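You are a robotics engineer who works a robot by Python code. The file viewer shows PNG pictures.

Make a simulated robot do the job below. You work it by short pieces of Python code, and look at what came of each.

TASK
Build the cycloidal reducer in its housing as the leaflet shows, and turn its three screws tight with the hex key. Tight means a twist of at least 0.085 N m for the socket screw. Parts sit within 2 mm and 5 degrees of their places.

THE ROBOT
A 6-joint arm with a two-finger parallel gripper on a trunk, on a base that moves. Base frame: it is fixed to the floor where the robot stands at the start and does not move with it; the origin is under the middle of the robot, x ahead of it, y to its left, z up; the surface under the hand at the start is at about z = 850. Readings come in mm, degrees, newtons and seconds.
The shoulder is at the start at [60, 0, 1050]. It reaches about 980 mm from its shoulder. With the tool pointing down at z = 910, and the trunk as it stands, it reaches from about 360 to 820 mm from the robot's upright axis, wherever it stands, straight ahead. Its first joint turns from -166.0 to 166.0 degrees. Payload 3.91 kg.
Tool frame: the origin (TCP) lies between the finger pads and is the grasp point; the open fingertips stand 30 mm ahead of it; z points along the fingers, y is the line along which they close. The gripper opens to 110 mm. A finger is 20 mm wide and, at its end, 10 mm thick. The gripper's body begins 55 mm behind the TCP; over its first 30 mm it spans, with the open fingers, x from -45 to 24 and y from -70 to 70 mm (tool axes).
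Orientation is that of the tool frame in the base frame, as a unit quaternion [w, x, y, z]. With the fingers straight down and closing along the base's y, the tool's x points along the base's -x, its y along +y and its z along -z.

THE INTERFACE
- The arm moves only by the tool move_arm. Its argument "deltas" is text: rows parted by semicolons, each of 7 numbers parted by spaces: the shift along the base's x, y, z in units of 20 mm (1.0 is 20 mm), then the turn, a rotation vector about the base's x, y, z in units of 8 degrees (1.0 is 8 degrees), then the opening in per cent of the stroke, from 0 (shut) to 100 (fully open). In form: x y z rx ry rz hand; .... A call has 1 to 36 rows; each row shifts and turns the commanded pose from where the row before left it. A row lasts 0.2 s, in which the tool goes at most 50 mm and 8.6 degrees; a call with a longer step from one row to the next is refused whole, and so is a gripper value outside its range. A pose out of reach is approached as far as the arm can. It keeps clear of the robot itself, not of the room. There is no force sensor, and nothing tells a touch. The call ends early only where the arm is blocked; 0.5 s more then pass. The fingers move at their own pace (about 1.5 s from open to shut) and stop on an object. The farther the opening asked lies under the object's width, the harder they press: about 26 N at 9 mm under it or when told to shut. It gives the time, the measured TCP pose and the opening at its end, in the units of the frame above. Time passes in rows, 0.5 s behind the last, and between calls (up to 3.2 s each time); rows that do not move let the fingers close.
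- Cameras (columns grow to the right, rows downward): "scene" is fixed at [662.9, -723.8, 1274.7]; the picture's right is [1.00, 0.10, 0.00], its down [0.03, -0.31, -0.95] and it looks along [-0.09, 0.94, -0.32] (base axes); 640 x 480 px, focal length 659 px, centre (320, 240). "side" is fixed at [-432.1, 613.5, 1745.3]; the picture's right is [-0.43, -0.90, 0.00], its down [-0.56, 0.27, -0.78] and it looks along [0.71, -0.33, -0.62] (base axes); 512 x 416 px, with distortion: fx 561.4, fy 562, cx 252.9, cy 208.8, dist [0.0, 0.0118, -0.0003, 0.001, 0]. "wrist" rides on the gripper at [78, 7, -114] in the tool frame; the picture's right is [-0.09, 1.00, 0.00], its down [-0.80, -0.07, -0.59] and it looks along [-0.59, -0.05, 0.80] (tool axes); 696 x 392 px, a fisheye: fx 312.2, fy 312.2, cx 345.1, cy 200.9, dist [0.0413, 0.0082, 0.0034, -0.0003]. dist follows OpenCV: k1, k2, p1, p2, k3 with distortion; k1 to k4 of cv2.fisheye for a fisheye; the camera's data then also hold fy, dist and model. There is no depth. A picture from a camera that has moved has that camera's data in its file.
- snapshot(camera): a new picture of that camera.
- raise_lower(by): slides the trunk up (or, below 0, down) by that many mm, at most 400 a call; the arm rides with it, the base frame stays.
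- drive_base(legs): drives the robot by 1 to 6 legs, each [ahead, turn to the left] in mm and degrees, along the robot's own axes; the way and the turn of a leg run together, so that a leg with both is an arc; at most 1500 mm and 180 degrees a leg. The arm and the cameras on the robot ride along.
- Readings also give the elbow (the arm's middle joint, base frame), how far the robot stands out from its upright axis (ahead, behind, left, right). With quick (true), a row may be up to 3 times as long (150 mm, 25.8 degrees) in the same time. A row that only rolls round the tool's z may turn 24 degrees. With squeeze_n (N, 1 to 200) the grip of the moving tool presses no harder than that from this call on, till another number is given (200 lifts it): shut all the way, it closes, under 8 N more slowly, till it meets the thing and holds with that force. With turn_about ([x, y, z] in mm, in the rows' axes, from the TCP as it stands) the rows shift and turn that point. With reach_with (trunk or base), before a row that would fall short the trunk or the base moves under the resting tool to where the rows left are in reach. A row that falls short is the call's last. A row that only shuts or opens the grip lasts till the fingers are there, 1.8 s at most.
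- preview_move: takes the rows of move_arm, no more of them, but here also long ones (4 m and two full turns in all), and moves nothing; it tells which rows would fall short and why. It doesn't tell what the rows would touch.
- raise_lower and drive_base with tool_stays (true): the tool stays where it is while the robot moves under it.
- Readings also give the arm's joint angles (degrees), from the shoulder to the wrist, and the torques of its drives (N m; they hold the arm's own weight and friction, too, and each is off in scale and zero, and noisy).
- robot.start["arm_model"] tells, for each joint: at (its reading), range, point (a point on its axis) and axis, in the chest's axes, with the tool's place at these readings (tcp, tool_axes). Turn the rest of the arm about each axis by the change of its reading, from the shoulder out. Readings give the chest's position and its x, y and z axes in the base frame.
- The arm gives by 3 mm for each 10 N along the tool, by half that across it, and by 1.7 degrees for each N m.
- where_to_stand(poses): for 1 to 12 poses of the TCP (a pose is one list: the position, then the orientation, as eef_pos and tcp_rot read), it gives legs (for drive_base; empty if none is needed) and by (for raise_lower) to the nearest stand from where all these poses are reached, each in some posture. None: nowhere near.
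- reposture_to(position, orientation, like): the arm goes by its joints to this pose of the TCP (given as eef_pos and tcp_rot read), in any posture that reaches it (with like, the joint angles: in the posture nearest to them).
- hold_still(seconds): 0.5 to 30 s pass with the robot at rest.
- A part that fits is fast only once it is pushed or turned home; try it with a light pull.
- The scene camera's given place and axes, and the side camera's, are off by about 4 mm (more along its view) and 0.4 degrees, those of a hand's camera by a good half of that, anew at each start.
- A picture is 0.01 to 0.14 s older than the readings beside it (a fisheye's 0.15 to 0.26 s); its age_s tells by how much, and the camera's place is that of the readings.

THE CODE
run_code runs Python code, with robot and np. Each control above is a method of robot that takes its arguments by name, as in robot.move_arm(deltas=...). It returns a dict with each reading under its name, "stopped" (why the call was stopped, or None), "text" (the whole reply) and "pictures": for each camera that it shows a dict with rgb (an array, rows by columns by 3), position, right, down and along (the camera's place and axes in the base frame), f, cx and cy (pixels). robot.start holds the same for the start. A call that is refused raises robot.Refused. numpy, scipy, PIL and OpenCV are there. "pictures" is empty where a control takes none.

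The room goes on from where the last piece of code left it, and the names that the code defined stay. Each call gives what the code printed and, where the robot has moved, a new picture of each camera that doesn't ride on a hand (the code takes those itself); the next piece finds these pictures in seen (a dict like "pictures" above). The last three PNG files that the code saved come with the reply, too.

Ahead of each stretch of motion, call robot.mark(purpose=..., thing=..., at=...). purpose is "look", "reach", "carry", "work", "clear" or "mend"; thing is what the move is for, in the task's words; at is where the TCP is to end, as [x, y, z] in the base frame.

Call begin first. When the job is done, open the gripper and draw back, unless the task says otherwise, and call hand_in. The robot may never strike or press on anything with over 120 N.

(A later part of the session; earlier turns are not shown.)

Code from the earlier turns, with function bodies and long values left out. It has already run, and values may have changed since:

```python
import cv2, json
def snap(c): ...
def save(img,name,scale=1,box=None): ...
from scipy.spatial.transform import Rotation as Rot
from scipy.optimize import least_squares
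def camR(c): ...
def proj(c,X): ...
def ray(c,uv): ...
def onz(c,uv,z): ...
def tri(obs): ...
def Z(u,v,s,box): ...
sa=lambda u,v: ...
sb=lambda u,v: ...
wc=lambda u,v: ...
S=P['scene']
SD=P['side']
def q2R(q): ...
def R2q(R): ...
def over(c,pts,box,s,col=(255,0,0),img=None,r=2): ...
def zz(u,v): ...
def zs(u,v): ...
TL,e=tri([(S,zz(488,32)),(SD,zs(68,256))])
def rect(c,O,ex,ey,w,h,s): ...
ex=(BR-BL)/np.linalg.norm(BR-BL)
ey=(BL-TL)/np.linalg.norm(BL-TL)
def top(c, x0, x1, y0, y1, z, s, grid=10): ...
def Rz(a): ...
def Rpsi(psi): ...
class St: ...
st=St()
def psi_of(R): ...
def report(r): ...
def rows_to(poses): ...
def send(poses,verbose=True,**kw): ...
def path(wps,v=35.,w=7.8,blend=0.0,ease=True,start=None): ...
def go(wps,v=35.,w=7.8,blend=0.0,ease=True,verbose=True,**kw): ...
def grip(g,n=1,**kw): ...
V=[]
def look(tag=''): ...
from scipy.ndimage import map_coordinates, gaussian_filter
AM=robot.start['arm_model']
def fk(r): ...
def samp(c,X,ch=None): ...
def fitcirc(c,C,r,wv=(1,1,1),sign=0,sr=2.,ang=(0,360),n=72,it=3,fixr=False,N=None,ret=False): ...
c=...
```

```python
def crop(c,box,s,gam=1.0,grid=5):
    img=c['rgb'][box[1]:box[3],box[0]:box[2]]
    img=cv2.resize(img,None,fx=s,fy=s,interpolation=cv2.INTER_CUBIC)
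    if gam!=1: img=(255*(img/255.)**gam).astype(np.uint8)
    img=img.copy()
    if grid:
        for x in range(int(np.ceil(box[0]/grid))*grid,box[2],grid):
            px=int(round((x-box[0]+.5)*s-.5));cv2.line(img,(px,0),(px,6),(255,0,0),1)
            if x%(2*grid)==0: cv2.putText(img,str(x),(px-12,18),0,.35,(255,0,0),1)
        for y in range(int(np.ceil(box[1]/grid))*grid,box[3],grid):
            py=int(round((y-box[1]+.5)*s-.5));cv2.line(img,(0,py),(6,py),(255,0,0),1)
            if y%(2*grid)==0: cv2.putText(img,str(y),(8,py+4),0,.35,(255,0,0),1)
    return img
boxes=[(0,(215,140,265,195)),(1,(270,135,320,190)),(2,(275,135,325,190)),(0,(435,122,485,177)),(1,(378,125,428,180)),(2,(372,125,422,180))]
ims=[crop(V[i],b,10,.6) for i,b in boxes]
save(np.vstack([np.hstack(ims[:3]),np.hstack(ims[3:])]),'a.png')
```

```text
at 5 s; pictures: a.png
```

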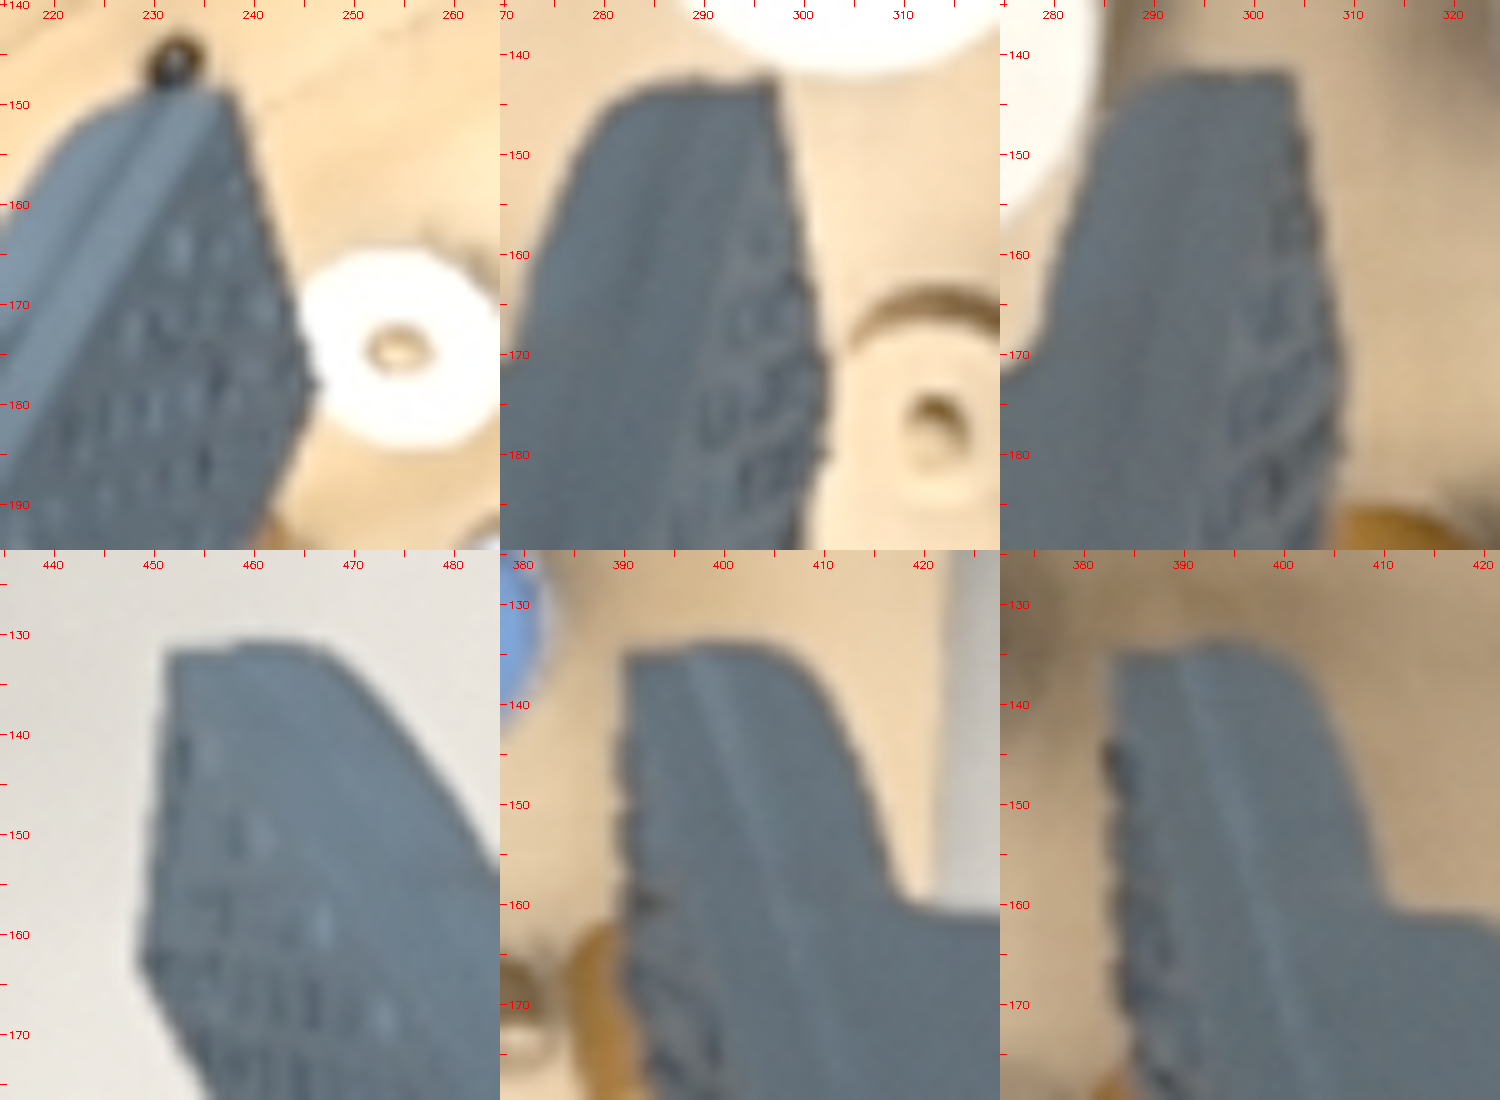

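```python
M0=np.array([78.5,6.6,-113.9]); RM0=Rot.from_rotvec([27.55,30.165,-91.52],degrees=True).as_matrix()  # camR = RM0 @ Rtool.T
def rv(x): return Rot.from_rotvec(x,degrees=True).as_matrix()
def toolpose(c):
    R=camR(c).T@RM0; return np.asarray(c['position'])-R@M0,R
HE=np.zeros(6); DS={'S':np.zeros(6),'D':np.zeros(6)}; DV={}
def mkcam(c,T,R,he):
    o={k:c[k] for k in('rgb','f','fy','cx','cy','dist','model')}
    Rc=rv(he[3:])@RM0@R.T; o.update(position=T+R@(M0+he[:3]),right=Rc[0],down=Rc[1],along=Rc[2],T=T,Rt=R); return o
def wcam(i,he=None,dv=None):
    c=V[i]; i=i%len(V); T,R=toolpose(c); he=HE if he is None else he; dv=DV.get(i,np.zeros(6)) if dv is None else dv
    return mkcam(c,T+dv[:3],rv(dv[3:])@R,he)
def tcam(i,he=None): return mkcam(V[i],np.zeros(3),np.eye(3),HE if he is None else he)
def fcam(k,d=None,img=None):
    c=dict(S if k=='S' else SD); d=DS[k] if d is None else d
    Rc=rv(d[3:])@camR(c); c.update(position=c['position']+d[:3],right=Rc[0],down=Rc[1],along=Rc[2])
    if img is not None: c['rgb']=img['rgb']
    return c
OBS=[];PT={};FO=[];PRI=[]
FP=np.array([9.5,1.0,30.])
def addo(v,n,uv,s=.3): OBS.append((v,n,np.array(uv,float).ravel(),s))
def addc(i,n,C,r,*a,s=.2,cam=None,**k):
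    c=cam or wcam(i); C2,r2,e=fitcirc(c,C,r,*a,**k); addo(i,n,proj(c,C2)[0],s); PT.setdefault(n,C2); print(i,n,C2,round(r2,2),round(e,2)); return C2
FO+=[(0,1,-1,(238.0,148.3)),(0,-1,-1,(246.6,178.3)),(0,1,1,(451.0,131.5)),(0,-1,1,(448.2,163.0)),(1,1,-1,(297.3,142.0)),(1,1,1,(389.7,134.7)),(2,1,-1,(303.8,141.4)),(2,1,1,(382.7,134.9))]
def BA(show=True,sp=.25,sr=.05):
    global HE,FP
    names=sorted({o[1] for o in OBS}); views=sorted({o[0] for o in OBS if not isinstance(o[0],str)})
    x0=np.concatenate([HE,DS['S'],DS['D'],FP]+[DV.get(v,np.zeros(6)) for v in views]+[PT[n] for n in names])
    o1=21;o2=o1+6*len(views)
    grp={}
    for k,o in enumerate(OBS): grp.setdefault(o[0],[]).append(k)
    ni={n:j for j,n in enumerate(names)}
    def res(x):
        he=x[:6];fp=x[18:21];X=x[o2:].reshape(-1,3);out=np.zeros((len(OBS),2))
        for v,ks in grp.items():
            c=fcam(v,x[6:12] if v=='S' else x[12:18]) if isinstance(v,str) else wcam(v,he,x[o1+6*views.index(v):][:6])
            out[ks]=(proj(c,X[[ni[OBS[k][1]] for k in ks]])-np.array([OBS[k][2] for k in ks]))/np.array([OBS[k][3] for k in ks])[:,None]
        tc=tcam(0,he)
        f=(proj(tc,[[sx*fp[0],sy*(V[v]['w']/2+fp[1]),fp[2]] for v,sx,sy,uv in FO])-np.array([o[3] for o in FO]))/.4
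        pr=[he/np.array([2.5,2.5,2.5,.3,.3,.3]),x[6:12]/np.array([4,6,4,.4,.4,.4]),x[12:18]/np.array([5,5,5,.4,.4,.4]),(fp-[9.5,1,30])/[1,1.5,.5],
            (x[o1:o2].reshape(-1,6)/np.array([sp]*3+[sr]*3)).ravel()]
        ex_=[np.atleast_1d(fn({n:X[ni[n]] for n in names})) for fn in PRI]
        return np.concatenate([out.ravel(),f.ravel()]+pr+ex_)
    s=least_squares(res,x0,loss='soft_l1',f_scale=2.)
    x=s.x;HE=x[:6].copy();DS['S']=x[6:12].copy();DS['D']=x[12:18].copy();FP=x[18:21].copy()
    for j,v in enumerate(views): DV[v]=x[o1+6*j:o1+6*j+6].copy()
    sd=np.sqrt(np.diag(np.linalg.pinv(s.jac.T@s.jac)))
    for n in names: PT[n]=x[o2+3*ni[n]:][:3].copy()
    print('cost',round(s.cost,1),'HE',HE,'+-',sd[:6],'\nFP',FP,'S',DS['S'],'D',DS['D'])
    if show:
        for v in views: print(' dv',v,DV[v])
        for n in names: print(' ',n,PT[n],'+-',sd[o2+3*ni[n]:][:3])
        print('finger res',s.fun[2*len(OBS):2*len(OBS)+2*len(FO)]*.4)
    for k,o in enumerate(OBS):
        if np.abs(s.fun[2*k:2*k+2]).max()>2.5: print('  bad',o[0],o[1],s.fun[2*k:2*k+2]*o[3])
for i in range(3):
    dy=-4 if i==0 else 0; s=.35 if i==0 else .2
    addc(i,'orange0',[668.5,54+dy,863],11,(1,0,-1),1,s=s)
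    addc(i,'blue0',[697,2.5+dy,863],11.5,(-1,0,1),1,s=s)
    addc(i,'white0',[644,-5+dy,864],6.3,(0,0,1),-1,s=s)
# corners and bolts
ims=[]
cand={'tc1':[518,35,854],'tc3':[703,113,854],'tc2':[586,-120,854],'lugN':[605,90,854],'lugS':[683,-97,854],'klugN':[455,-2,854],'klugS':[509,-140,854],'sc1':[566,23,868],'sc2':[588,-27,868],'sc3':[610,-78,868]}
for i in range(3):
    row=[]
    for n,X in cand.items():
        im=top(wcam(i),X[0]-12,X[0]+12,X[1]-12,X[1]+12,X[2],6.5,grid=0); cv2.putText(im,n,(2,12),0,.4,(255,0,0)); cv2.drawMarker(im,(78,78),(0,255,0),0,8); row.append(im)
    ims.append(np.hstack(row))
save(np.vstack(ims),'a.png')
BA()
```

```text
0 orange0 [667.597  50.422 863.   ] 10.85 0.09
0 blue0 [696.412  -0.738 863.   ] 11.74 0.13
0 white0 [643.893  -8.724 864.   ] 5.54 0.28
1 orange0 [668.592  54.014 863.   ] 10.9 0.11
1 blue0 [696.985   2.868 863.   ] 11.47 0.11
1 white0 [643.527  -4.404 864.   ] 6.33 0.14
2 orange0 [668.423  54.17  863.   ] 11.11 0.09
2 blue0 [697.338   2.433 863.   ] 11.46 0.25
2 white0 [643.381  -4.988 864.   ] 6.46 0.1
cost 3.4 HE [-2.121  0.047  0.459  0.22  -0.172 -0.004] +- [0.533 0.298 0.772 0.142 0.099 0.097] 
FP [ 9.418  0.804 29.982] S [ 0. -0.  0. -0. -0.  0.] D [-0.  0. -0. -0.  0. -0.]
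 dv 0 [ 0.003 -0.015 -0.    -0.001 -0.002 -0.006]
 dv 1 [ 0.032 -0.013  0.046 -0.004 -0.002  0.011]
 dv 2 [-0.035  0.029 -0.046  0.001  0.001 -0.007]
  blue0 [698.193   1.738 866.628] +- [0.358 0.825 2.014]
  orange0 [669.954  52.237 866.79 ] +- [0.26  0.402 1.644]
  white0 [645.566  -5.464 867.708] +- [0.308 0.615 1.426]
finger res [ 0.112  0.117  0.259 -0.111  0.2   -0.052 -0.008  0.061 -0.326  0.014 -0.078 -0.106 -0.003 -0.043 -0.08   0.141]
at 5 s; pictures: a.png
```

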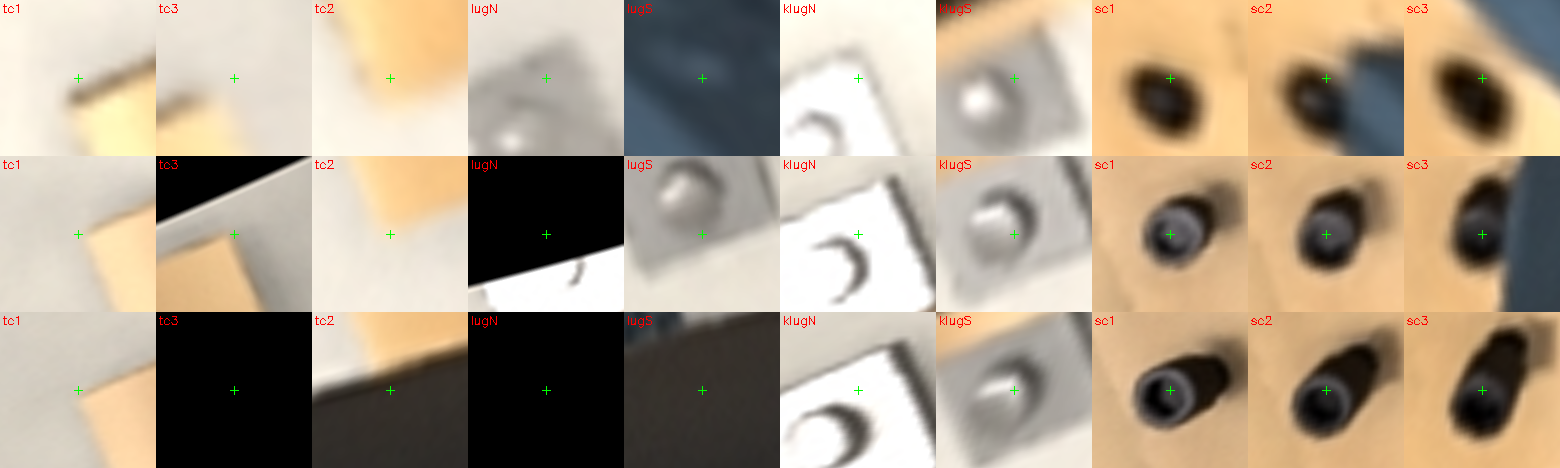

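```python
V[0]['S']=S;V[0]['D']=SD
V[2]['S']=snap('scene');V[2]['D']=snap('side')
def look(tag=''):
    c=snap('wrist'); c['T']=np.array(st.last['eef_pos']); c['Rt']=q2R(st.last['tcp_rot']); c['cp']=st.p.copy(); c['cR']=st.R.copy(); c['w']=st.last['gripper_width']; c['tag']=tag; c['r']={k:v for k,v in st.last.items() if k!='pictures'}
    c['S']=snap('scene');c['D']=snap('side')
    V.append(c); T,R=toolpose(c); print('view',len(V)-1,tag,'T',T,'T-cmd',T-st.p,'read-T',c['T']-T,'rot-cmd',Rot.from_matrix(R@st.R.T).as_rotvec(degrees=True)); return wcam(len(V)-1)
c0=[mkcam(V[i],*toolpose(V[i]),np.zeros(6)) for i in range(3)]
def addr(i,n,px,py):
    k=list(cand).index(n);X=np.array(cand[n],float)+[(px-156*k)/6.5-12,12-(py-156*i)/6.5,0]
    addo(i,n,proj(c0[i],X)[0],.45); PT.setdefault(n,X)
for i,n,px,py in [(0,'tc1',68,105),(1,'tc1',87,233),(2,'tc1',80,397),(1,'tc3',229,235),(0,'tc3',218,100),(0,'tc2',380,108),(1,'tc2',386,238),
   (1,'sc1',1170,239),(2,'sc1',1165,398),(1,'sc2',1328,243),(2,'sc2',1322,407),(2,'sc3',1478,410),(1,'klugS',1003,227),(2,'klugS',1005,397),(0,'klugS',985,105)]: addr(i,n,px,py)
save(crop(V[2]['S'],(340,325,460,410),12),'a.png')
save(np.hstack([crop(S,(225,105,275,135),14),crop(S,(268,345,318,375),14)]),'b.png')
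save(crop(S,(295,335,485,445),8),'c.png')
```

```text
at 5 s; pictures: a.png, b.png, c.png
```

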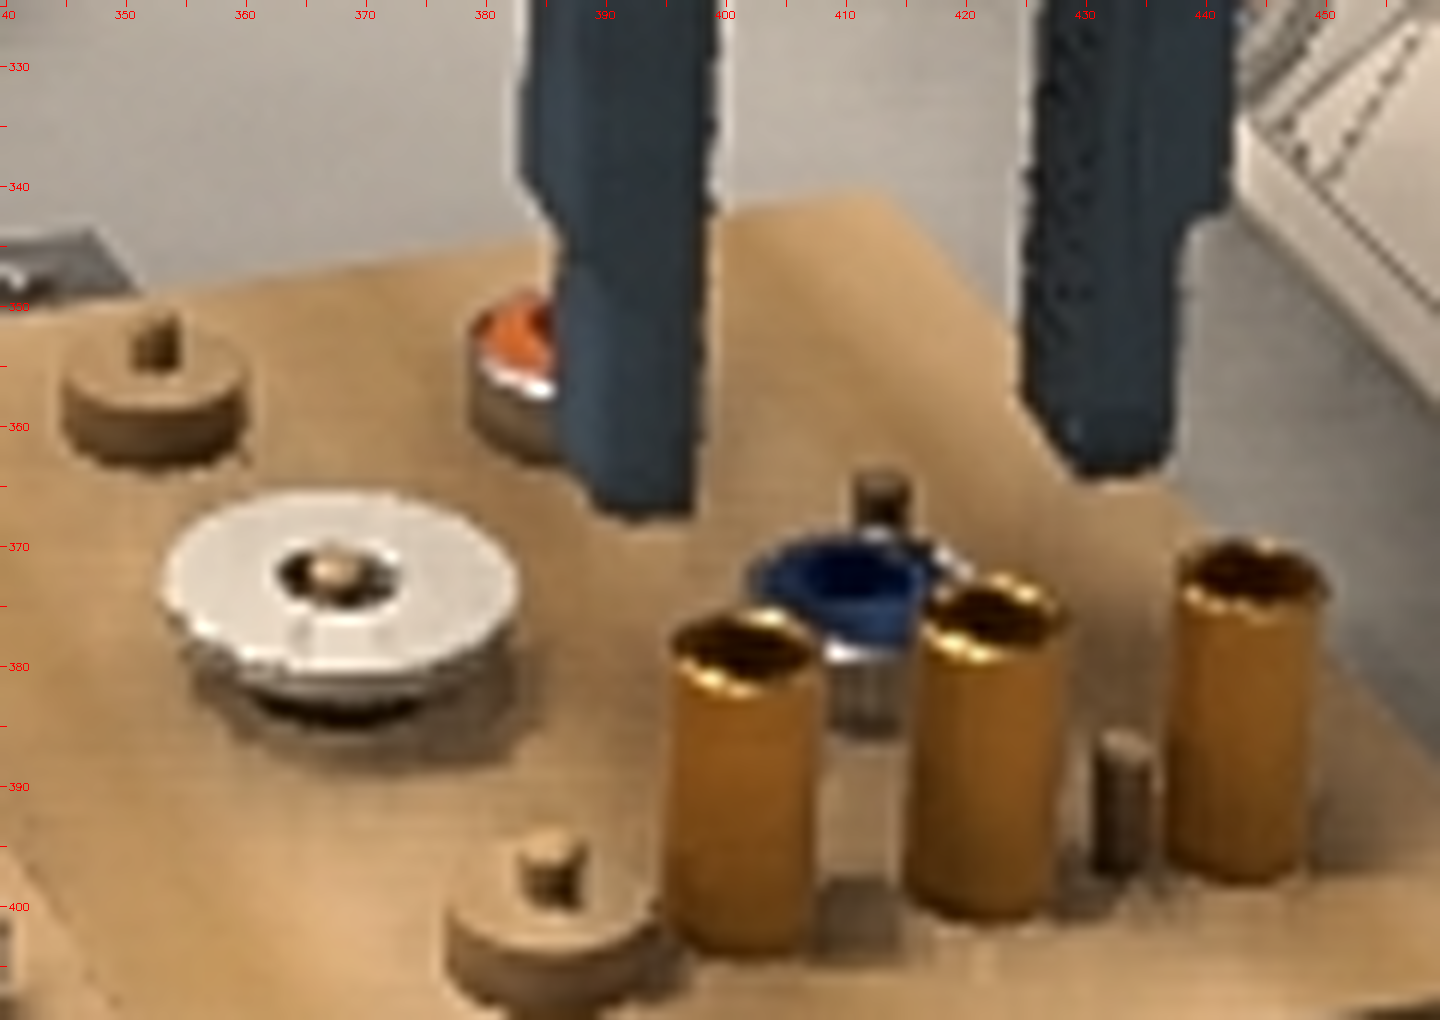

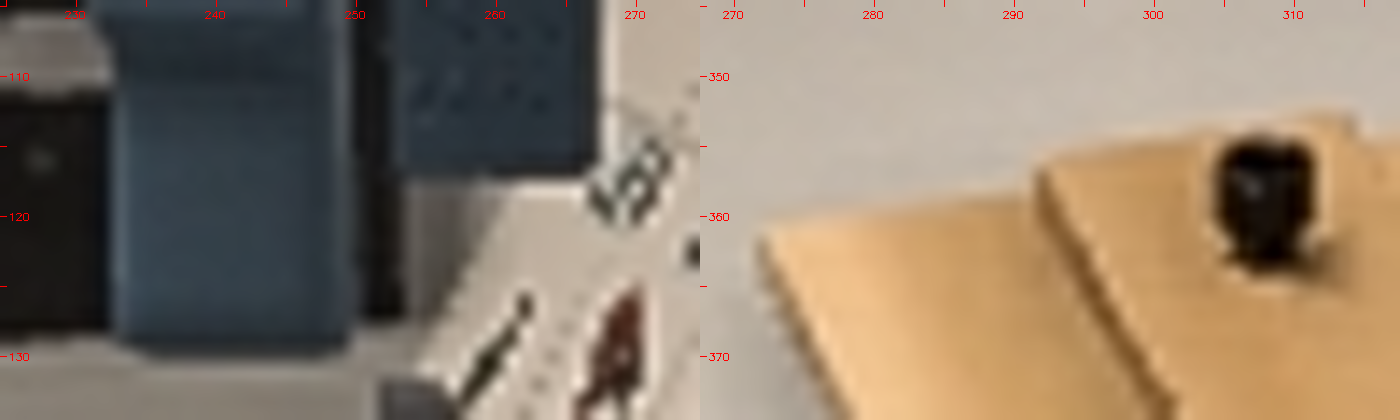

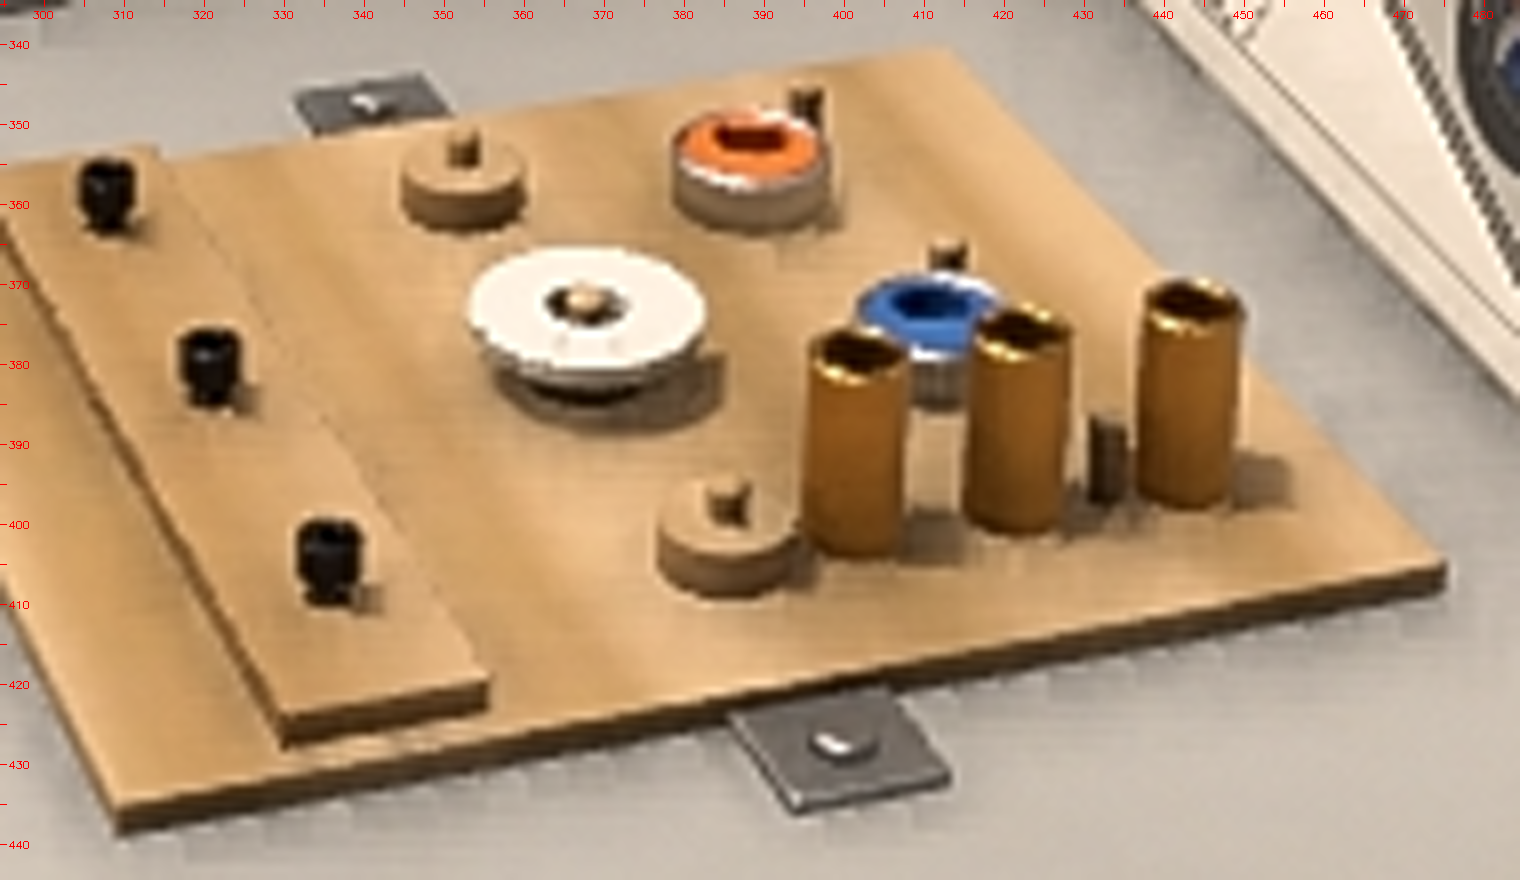

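```python
SF=[('S',2,-1,-1,(397.4,367.8)),('S',2,1,1,(424.7,357.6)),('S',2,-1,1,(429.0,364.5)),('S',0,1,1,(252.7,117.2)),('S',0,-1,1,(267.4,117.2))]
def BA(show=True,sp=.25,sr=.05):
    global HE,FP
    names=sorted({o[1] for o in OBS}); views=sorted({o[0] for o in OBS if not isinstance(o[0],str)}|{o[1] for o in SF})
    x0=np.concatenate([HE,DS['S'],DS['D'],FP]+[DV.get(v,np.zeros(6)) for v in views]+[PT[n] for n in names])
    o1=21;o2=o1+6*len(views)
    grp={}
    for k,o in enumerate(OBS): grp.setdefault(o[0],[]).append(k)
    ni={n:j for j,n in enumerate(names)}
    G={v:(ks,[ni[OBS[k][1]] for k in ks],np.array([OBS[k][2] for k in ks]),np.array([OBS[k][3] for k in ks])[:,None]) for v,ks in grp.items()}
    TP={v:toolpose(V[v]) for v in views}; cache={}
    def getc(v,x):
        if isinstance(v,str): d=x[6:12] if v=='S' else x[12:18]; key=(v,d.tobytes())
        else: d=x[o1+6*views.index(v):][:6]; key=(v,d.tobytes(),x[:6].tobytes())
        if key not in cache:
            if len(cache)>3000: cache.clear()
            cache[key]=fcam(v,d) if isinstance(v,str) else mkcam(V[v],TP[v][0]+d[:3],rv(d[3:])@TP[v][1],x[:6])
        return cache[key]
    def res(x):
        he=x[:6];fp=x[18:21];X=x[o2:].reshape(-1,3);out=np.zeros((len(OBS),2))
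        for v,(ks,idx,uv,sg) in G.items(): out[ks]=(proj(getc(v,x),X[idx])-uv)/sg
        tc=tcam(0,he)
        f=(proj(tc,[[sx*fp[0],sy*(V[v]['w']/2+fp[1]),fp[2]] for v,sx,sy,uv in FO])-np.array([o[3] for o in FO]))/.4
        sf=[(proj(getc(k,x),getc(v,x)['T']+getc(v,x)['Rt']@np.array([sx*fp[0],sy*(V[v]['w']/2+fp[1]),fp[2]]))[0]-uv)/.45 for k,v,sx,sy,uv in SF]
        pr=[he/np.array([2.5,2.5,2.5,.3,.3,.3]),x[6:12]/np.array([4,6,4,.4,.4,.4]),x[12:18]/np.array([5,5,5,.4,.4,.4]),(fp-[9.5,1,30])/[1,1.5,.5],
            (x[o1:o2].reshape(-1,6)/np.array([sp]*3+[sr]*3)).ravel()]
        D={n:X[ni[n]] for n in names}
        ex_=[np.atleast_1d(fn(D)) for fn in PRI]
        return np.concatenate([out.ravel(),f.ravel()]+sf+pr+ex_)
    s=least_squares(res,x0,loss='soft_l1',f_scale=2.,max_nfev=15)
    x=s.x;HE=x[:6].copy();DS['S']=x[6:12].copy();DS['D']=x[12:18].copy();FP=x[18:21].copy()
    for j,v in enumerate(views): DV[v]=x[o1+6*j:o1+6*j+6].copy()
    sd=np.sqrt(np.diag(np.linalg.pinv(s.jac.T@s.jac)))
    for n in names: PT[n]=x[o2+3*ni[n]:][:3].copy()
    print('cost',round(s.cost,1),'HE',HE,'+-',sd[:6],'\nFP',FP,'S',DS['S'],'D',DS['D'])
    if show:
        for v in views: print(' dv',v,DV[v])
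        for n in names:
            if show is True or any(n.startswith(p) for p in show): print(' ',n,PT[n],'+-',sd[o2+3*ni[n]:][:3])
        k=2*len(OBS)+2*len(FO);print('finger res',s.fun[2*len(OBS):k]*.4,s.fun[k:k+2*len(SF)]*.45)
    for k,o in enumerate(OBS):
        if np.abs(s.fun[2*k:2*k+2]).max()>2.5: print('  bad',o[0],o[1],s.fun[2*k:2*k+2]*o[3])
for n,uv in dict(tc1=(271.8,361.6),tc2=(309.3,435.3),tc3=(411.8,340.4),white0=(367.7,372.6),orange0=(388.0,352.9),blue0=(411.3,373.5),sc1=(308,356.3),sc2=(320.8,377.4),sc3=(335.7,401.3)).items(): addo('S',n,uv,.45)
PRI.append(lambda D:[(D['tc1'][2]-D['tc2'][2])/.1,(D['tc1'][2]-D['tc3'][2])/.1,(D['sc1'][2]-D['sc2'][2])/.1,(D['sc1'][2]-D['sc3'][2])/.1,(D['blue0'][2]-D['orange0'][2])/.3])
BA()
c=wcam(2);z=PT['blue0'][2]
print(fitcirc(c,PT['blue0'],11.2,(-1,0,1),1),fitcirc(c,PT['orange0'],12,(1,1,1),1,sr=1),fitcirc(c,PT['white0'],18,(0,0,1),1))
save(np.hstack([top(c,683,713,-14,16,z,24,2),top(c,655,685,37,67,z,24,2)]),'a.png')
```

```text
cost 19.3 HE [-2.091  0.089 -0.338  0.092 -0.167  0.076] +- [0.335 0.274 0.659 0.091 0.086 0.091] 
FP [ 9.469  0.972 30.007] S [-3.817  2.974 -0.5   -0.058  0.31   0.438] D [ 0.  0.  0.  0. -0. -0.]
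 dv 0 [ 0.108  0.02  -0.019  0.005 -0.008  0.003]
 dv 1 [-0.02  -0.074  0.214 -0.019  0.025  0.06 ]
 dv 2 [-0.074  0.049 -0.188  0.015 -0.009 -0.044]
  blue0 [698.191   1.592 865.883] +- [0.251 0.313 0.74 ]
  klugS [ 508.723 -143.559  853.512] +- [0.669 0.908 1.09 ]
  orange0 [669.692  52.373 865.858] +- [0.244 0.289 0.748]
  sc1 [568.728  20.642 871.48 ] +- [0.414 0.366 0.683]
  sc2 [590.575 -29.517 871.476] +- [0.377 0.41  0.685]
  sc3 [612.187 -79.92  871.49 ] +- [0.414 0.557 0.684]
  tc1 [520.49   31.991 854.991] +- [0.52  0.409 0.716]
  tc2 [ 587.653 -122.791  854.999] +- [0.477 0.597 0.716]
  tc3 [703.206 110.934 855.01 ] +- [0.446 0.487 0.721]
  white0 [645.276  -5.431 867.616] +- [0.251 0.328 0.749]
finger res [ 0.293 -0.058  0.382 -0.208  0.078  0.071 -0.141  0.245 -0.407 -0.056  0.077 -0.076 -0.116 -0.102  0.108  0.161] [-0.173 -0.202 -0.619 -0.396  0.356  0.174  0.509 -0.126 -1.074  0.133]
(array([698.207,   1.558, 865.883]), np.float64(11.27965777782112), np.float64(0.25172294531943096)) (array([669.848,  52.386, 865.858]), np.float64(12.39644358965689), np.float64(0.17694733123728337)) (array([645.413,  -5.435, 867.616]), np.float64(17.85613814013883), np.float64(0.18218986532678022))
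at 5 s; pictures: a.png
```

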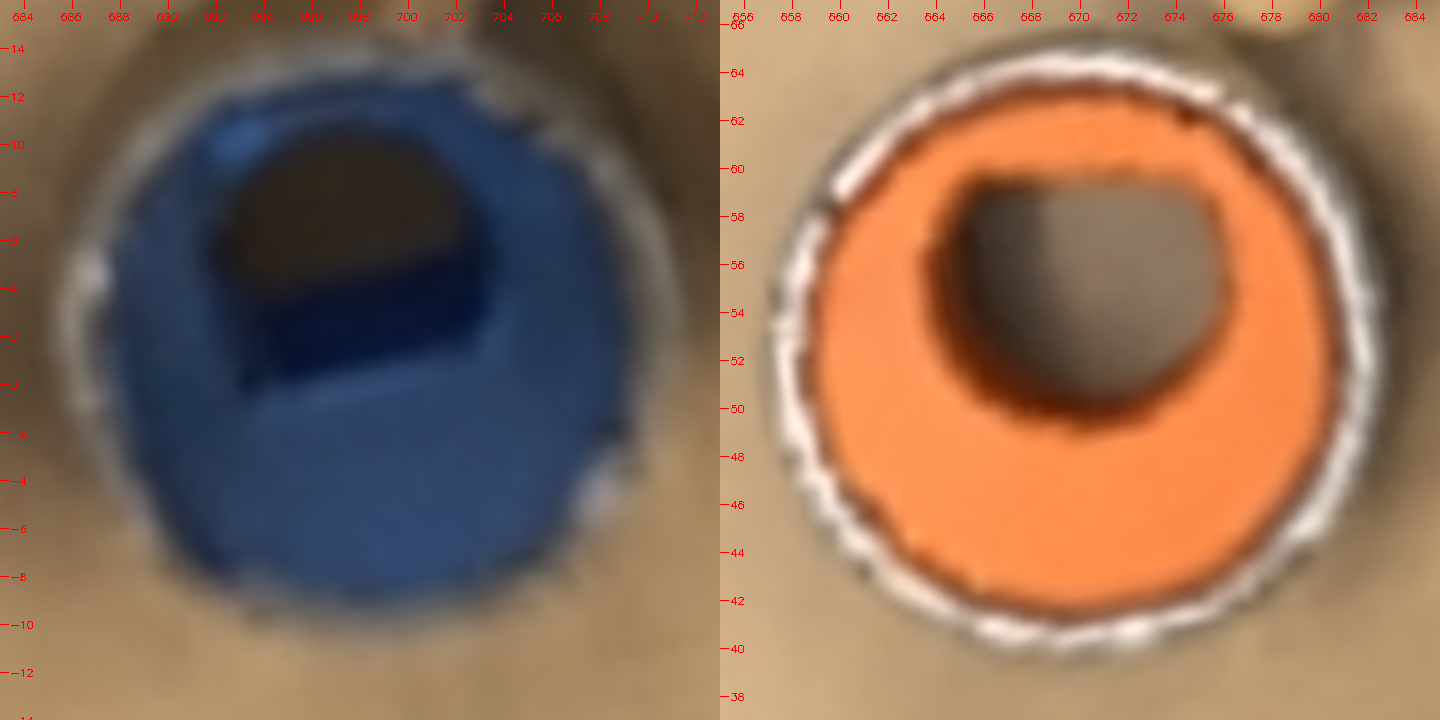

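```python
def fitline(c,P0,ang,L,wv=(1,1,1),sign=0,sr=1.2,n=15,it=3):
    """edge line on a level plane; ang = normal direction; sign>0: value falls along the normal"""
    P0=np.array(P0,float)
    for k in range(it):
        nn=np.array([np.cos(np.radians(ang)),np.sin(np.radians(ang)),0]);t=np.array([-nn[1],nn[0],0])
        ss=np.linspace(-L/2,L/2,n);ds=np.linspace(-sr,sr,41)
        X=P0+ss[:,None,None]*t+ds[None,:,None]*nn
        val=(samp(c,X.reshape(-1,3))@np.array(wv,float)).reshape(n,-1)
        g=-np.gradient(val,axis=1); g=np.abs(g) if sign==0 else g*sign
        g=np.maximum(g-0.6*g.max(1,keepdims=True),0); d=(g*ds).sum(1)/np.maximum(g.sum(1),1e-9)
        a,b=np.polyfit(ss,d,1); P0=P0+b*nn; ang=ang-np.degrees(np.arctan(a))
    return P0,round(ang,2),round(np.std(d-a*ss-b),3)
for i in (1,2):
    c=wcam(i)
    print('blue flat',fitline(c,[698.3,.8,865.8],284,7,(1,1,1),-1),'bottom',fitline(c,[697.5,4.2,865.8],284,6,(1,1,-1),1))
    print('orange flat',fitline(c,[670,59.5,865.8],89,7,(1,0,-1),-1),'hole',fitcirc(c,[670,55.6,865.8],6.3,(1,.5,0),-1,sr=1.2,ang=(160,380)))
def off(i=-1): c=wcam(i); return c['T']-V[i]['cp']
def u(a): return np.array([np.cos(np.radians(a)),np.sin(np.radians(a)),0])
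print(off(0),off(1),off(2))
tgt=np.array([698.2,1.6,887.7])+1.0*u(284)
r=go([(tgt-off(2)+[0,0,10],Rpsi(-76),36),(tgt-off(2),Rpsi(-76),36)],v=10,blend=.5)
c=look('blue cam around')
r=grip(14)
c2=look('blue cam gripped')
save(np.hstack([crop(c,(295,130,395,220),7,.7),crop(c2,(295,130,395,220),7,.7)]),'a.png')
```

```text
blue flat (array([698.473,   0.108, 865.8  ]), np.float64(284.77), np.float64(0.049)) bottom (array([697.644,   3.63 , 865.8  ]), np.float64(288.55), np.float64(0.031))
orange flat (array([669.997,  59.328, 865.8  ]), np.float64(88.33), np.float64(0.096)) hole (array([669.918,  55.311, 865.8  ]), np.float64(6.333285143980254), np.float64(0.1341637870124879))
blue flat (array([698.327,   0.692, 865.8  ]), np.float64(282.59), np.float64(0.027)) bottom (array([697.451,   4.396, 865.8  ]), np.float64(284.44), np.float64(0.053))
orange flat (array([670.001,  59.568, 865.8  ]), np.float64(89.87), np.float64(0.074)) hole (array([669.981,  55.486, 865.8  ]), np.float64(6.463903531010483), np.float64(0.1484902582738737))
[-0.464  0.791  0.396] [-1.654  1.21  -0.384] [-2.353  1.257  0.014]
t 6.0 pos [701.1, -1.7, 888.0] cmd [700.795  -0.628 887.686] err [ 0.305 -1.072  0.314] rot err [ 0.051  0.251 -0.031] psi -76.0 w 36.2 stopped None
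   j [0.0, 48.4, 0.0, 78.7, 0.0, 53.1, 76.1] tq [0.12, -23.22, 0.9, -7.3, 0.18, -0.13, 0.01] chest [-0.0, 0.5, 1049.2]
view 3 blue cam around T [701.024  -0.198 888.719] T-cmd [0.228 0.43  1.033] read-T [ 0.076 -1.502 -0.719] rot-cmd [-0.049  0.22  -0.167]
t 6.8 pos [701.3, -1.7, 887.9] cmd [700.795  -0.628 887.686] err [ 0.505 -1.072  0.214] rot err [-0.02   0.161 -0.102] psi -76.1 w 24.6 stopped None
   j [0.0, 48.4, 0.0, 78.9, 0.1, 52.8, 76.0] tq [0.11, -22.62, 1.0, -7.95, 0.13, -0.12, 0.02] chest [-0.0, 0.5, 1049.1]
view 4 blue cam gripped T [700.262   0.191 889.17 ] T-cmd [-0.533  0.819  1.484] read-T [ 1.038 -1.891 -1.27 ] rot-cmd [ 0.035 -0.077 -0.058]
at 7 s; pictures: scene, side, a.png
```

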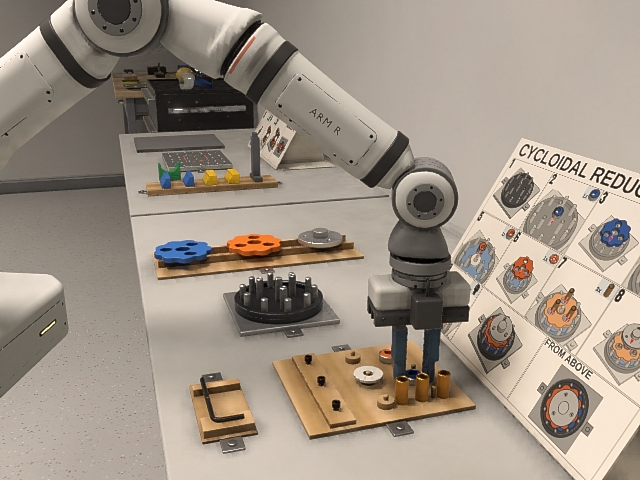

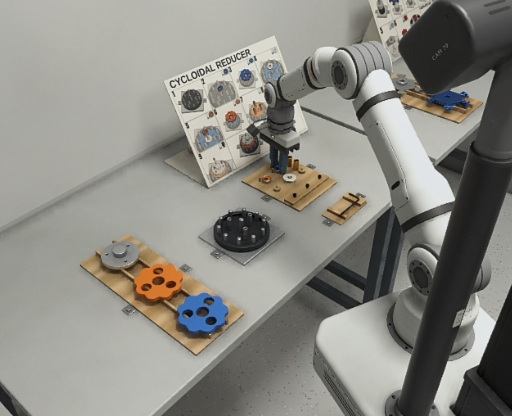

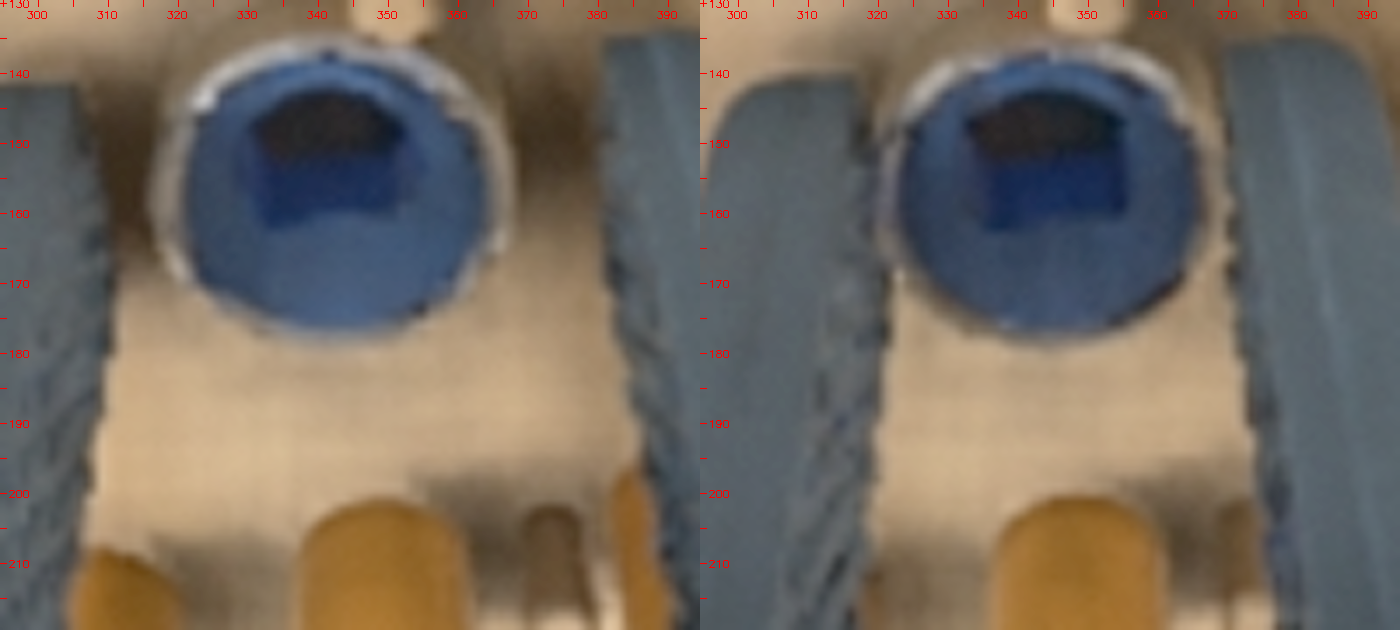

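```python
save(crop(S,(218,262,346,342),12,.7),'a.png')
c=wcam(0)
for n,X,r_,wv,sg in [('shaft',[501,204,900],5,(1,1,1),1),('P0',[511.5,176,899],2.8,(1,1,1),-1),('P1',[518,228,899],2.8,(1,1,1),-1),('P2',[470,207,899],2.8,(1,1,1),-1)]:
    print(n,fitcirc(c,X,r_,wv,sg))
save(top(c,425,575,130,280,900,8),'b.png')
```

```text
shaft (array([500.453, 203.994, 900.   ]), np.float64(5.0432874448373575), np.float64(0.5041294403773792))
P0 (array([512.217, 175.85 , 899.   ]), np.float64(2.669785850940184), np.float64(0.20985550597899297))
P1 (array([517.929, 227.7  , 899.   ]), np.float64(2.9134252339936575), np.float64(0.2557564673322431))
P2 (array([470.103, 206.92 , 899.   ]), np.float64(2.7117410640790895), np.float64(0.1080069628877248))
at 7 s; pictures: a.png, b.png
```

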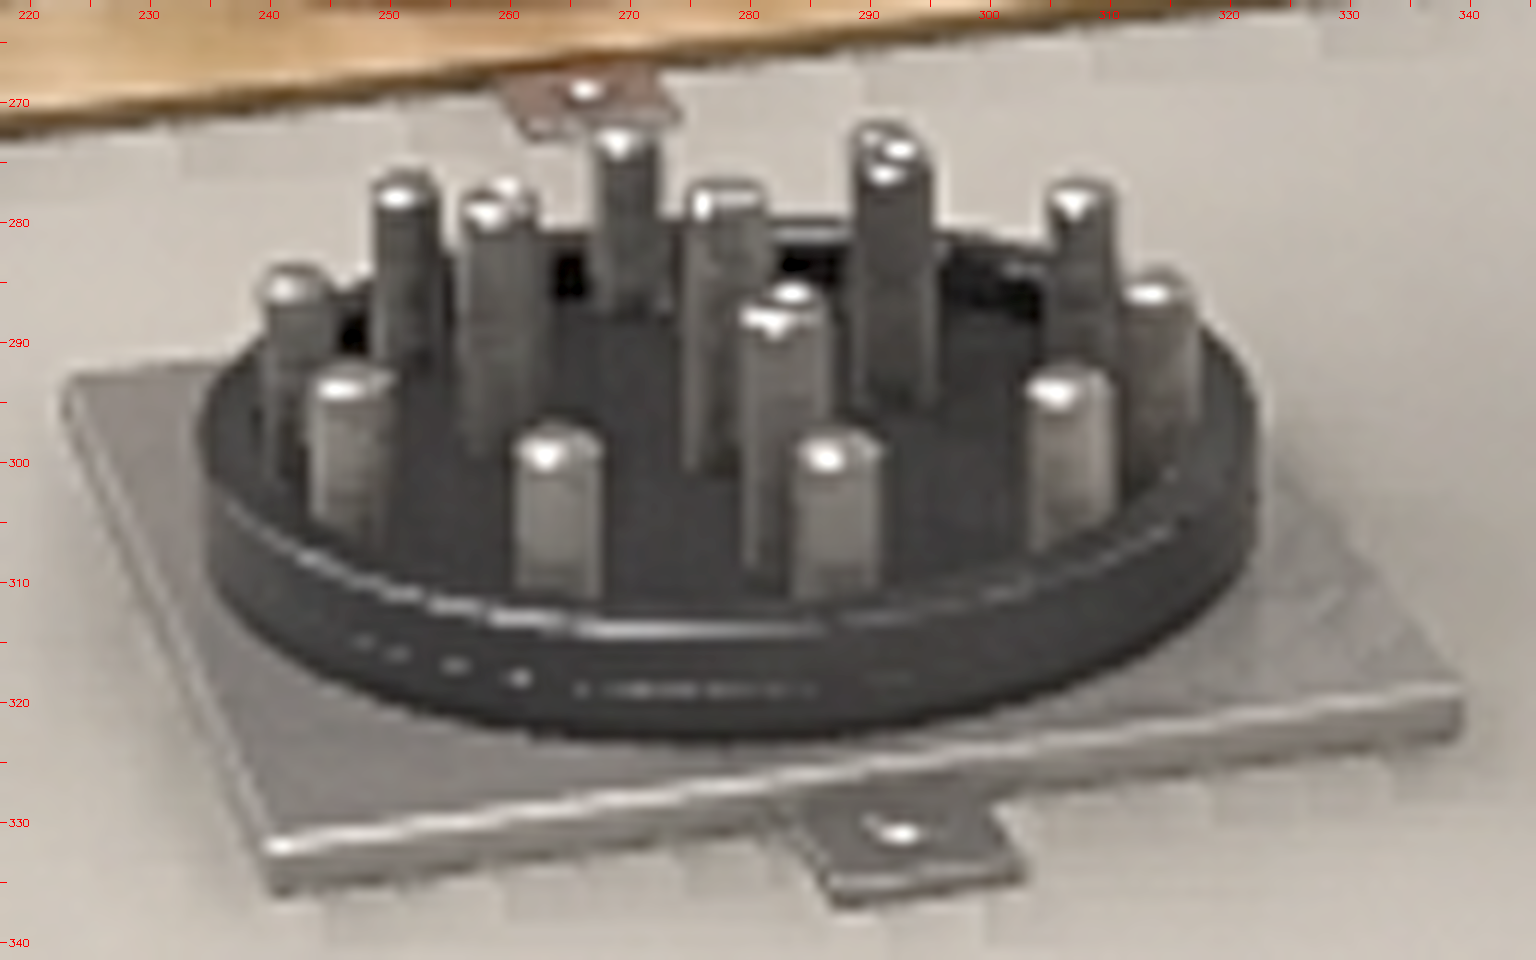

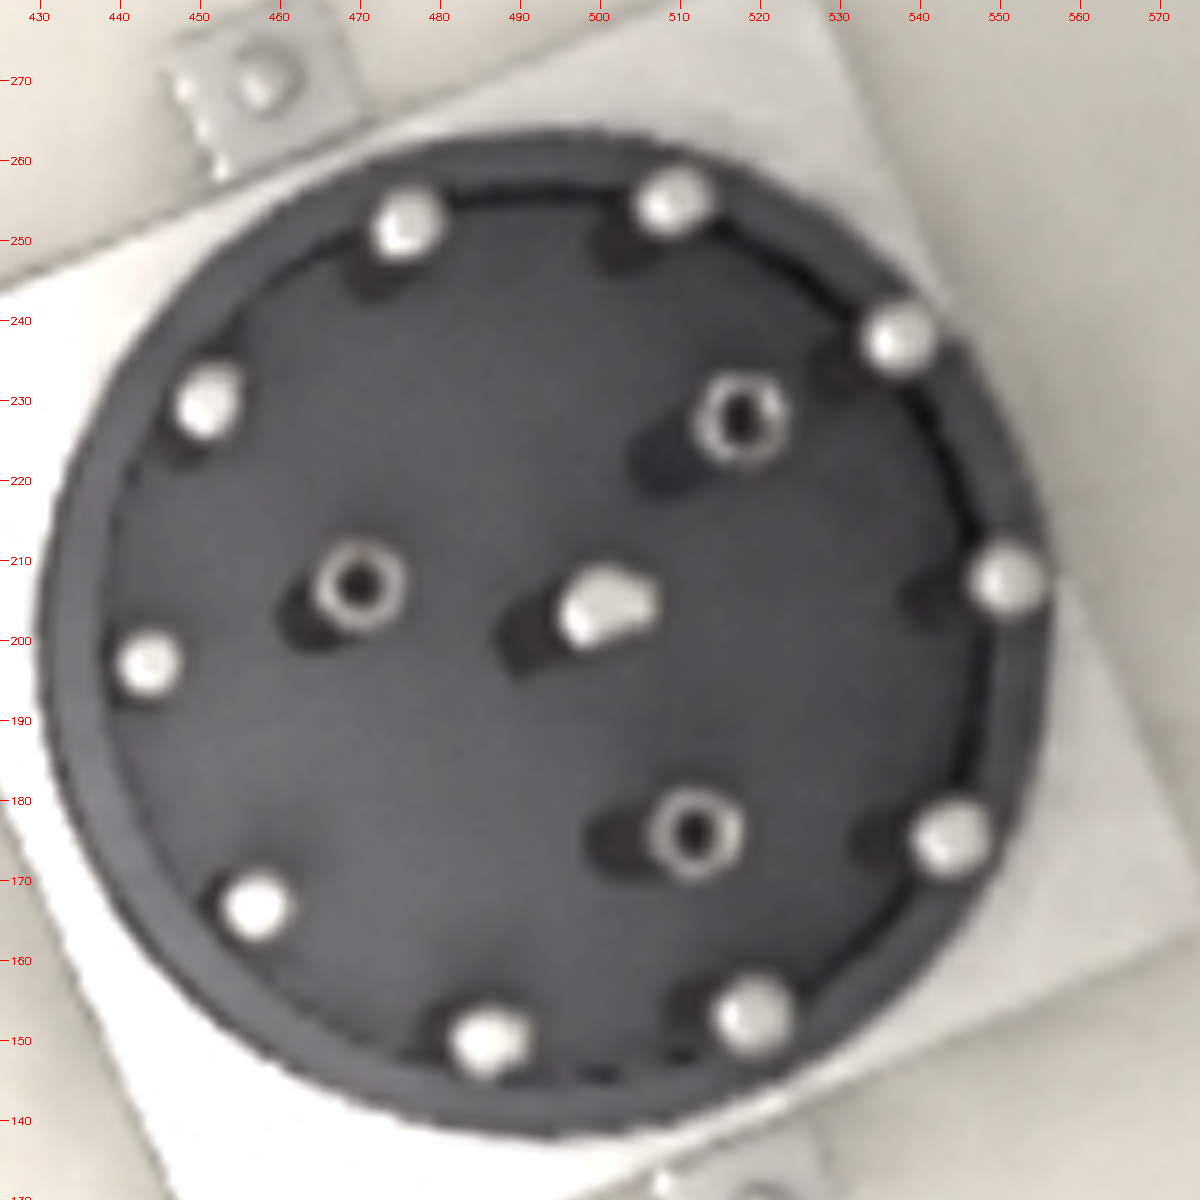

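```python
for n,X,uv in [('P0',[512.2,175.85,899],(283.0,287.0)),('P1',[517.9,227.7,899],(292.0,274.7)),('P2',[470.1,206.9,899],(259.2,278.2))]:
    addc(0,n,X,2.8,(1,1,1),-1,s=.25); addo('S',n,uv,.5)
PRI.append(lambda D:[(D['P0'][2]-D['P1'][2])/.05,(D['P0'][2]-D['P2'][2])/.05])
BA(show=['P'])
def zat(c,xy,v):
    zs=np.linspace(830,1000,1701); uv=proj(c,np.column_stack([np.full_like(zs,xy[0]),np.full_like(zs,xy[1]),zs])); k=np.argmin(abs(uv[:,1]-v)); return zs[k],uv[k,0]
HC=(PT['P0']+PT['P1']+PT['P2'])/3; HA=293.6; cs=fcam('S')
print(HC,'shaft top',zat(cs,HC,277.8),'base',zat(cs,HC+4*u(280),301.3))
print('pin top',zat(cs,HC+54*u(HA),297.9),zat(cs,HC+54*u(HA-36),297.9),'far pin top',zat(cs,HC+54*u(HA+180),272.3),'base',zat(cs,HC+50*u(HA+180),288))
print('rim top near',zat(cs,HC+66.5*u(280),313.8),'far',zat(cs,HC+66.5*u(100),279.3),'rim bottom',zat(cs,HC+67*u(280),323.3))
print('post base',zat(cs,PT['P0']+5*u(280),310),zat(cs,PT['P1']+5*u(280),296.3),zat(cs,PT['P2']+5*u(280),300.3))
```

```text
0 P0 [512.217 175.85  899.   ] 2.67 0.21
0 P1 [517.929 227.7   899.   ] 2.91 0.26
0 P2 [470.103 206.92  899.   ] 2.71 0.11
cost 19.8 HE [-2.089  0.086 -0.28   0.102 -0.165  0.064] +- [0.335 0.274 0.656 0.091 0.086 0.09 ] 
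FP [ 9.468  0.962 30.014] S [-2.798  2.979  0.105 -0.021  0.383  0.431] D [ 0. -0. -0. -0. -0.  0.]
 dv 0 [ 0.113  0.021 -0.015  0.007 -0.01  -0.002]
 dv 1 [-0.027 -0.069  0.207 -0.018  0.026  0.062]
 dv 2 [-0.074  0.042 -0.189  0.016 -0.008 -0.043]
  P0 [512.173 175.872 899.492] +- [0.495 0.482 0.88 ]
  P1 [517.925 227.64  899.491] +- [0.541 0.55  0.88 ]
  P2 [470.141 206.902 899.492] +- [0.51  0.525 0.88 ]
finger res [ 0.286 -0.039  0.384 -0.19   0.086  0.044 -0.129  0.22  -0.4   -0.051  0.069 -0.089 -0.107 -0.098  0.097  0.149] [-0.181 -0.219 -0.62  -0.416  0.335  0.16   0.652 -0.122 -0.939  0.133]
[500.079 203.471 899.491] shaft top (np.float64(902.9), np.float64(277.912090141232)) base (np.float64(865.7), np.float64(278.3011300298672))
pin top (np.float64(892.0), np.float64(287.09109543827617)) (np.float64(891.7), np.float64(264.1828026668895)) far pin top (np.float64(891.9), np.float64(269.78692373432966)) base (np.float64(866.3), np.float64(270.6678371199265))
rim top near (np.float64(873.5), np.float64(278.63849956943676)) far (np.float64(873.9), np.float64(277.8099193924088)) rim bottom (np.float64(858.6), np.float64(278.79355990594684))
post base (np.float64(864.7), np.float64(283.27754989662105)) (np.float64(865.1), np.float64(292.0999841730446)) (np.float64(864.8), np.float64(259.53120487812924))
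at 7 s; pictures: none, as the robot has not moved
```

```python
robot.mark(purpose='carry',thing='blue cam onto the shaft',at=[502,199.5,898])
p0=st.p.copy(); h=HC+24*u(300); h[2]=950
r=go([(p0+[0,0,30],None,14,14),(p0+[-45,45,68],Rpsi(-73),14),(h,Rpsi(HA-360),14)],v=35,blend=.8)
c=look('housing, blue cam held')
save(V[-1],'a.png',2); save(crop(c,(270,20,420,190),8,.7),'b.png')
```

```text
t 9.7 pos [511.2, 182.5, 949.5] cmd [512.079 182.687 950.   ] err [-0.879 -0.187 -0.5  ] rot err [ 0.188  0.288 -0.186] psi -66.6 w 24.6 stopped None
   j [-21.9, 25.2, 0.0, 111.0, 0.3, 44.0, 88.3] tq [-0.3, -15.25, 0.85, -7.27, 0.18, 0.01, 0.05] chest [-0.1, 0.5, 1049.1]
view 5 housing, blue cam held T [509.679 181.438 948.941] T-cmd [-2.4   -1.249 -1.059] read-T [1.521 1.062 0.559] rot-cmd [ 0.223  0.157 -0.068]
at 10 s; pictures: scene, side, a.png, b.png
```

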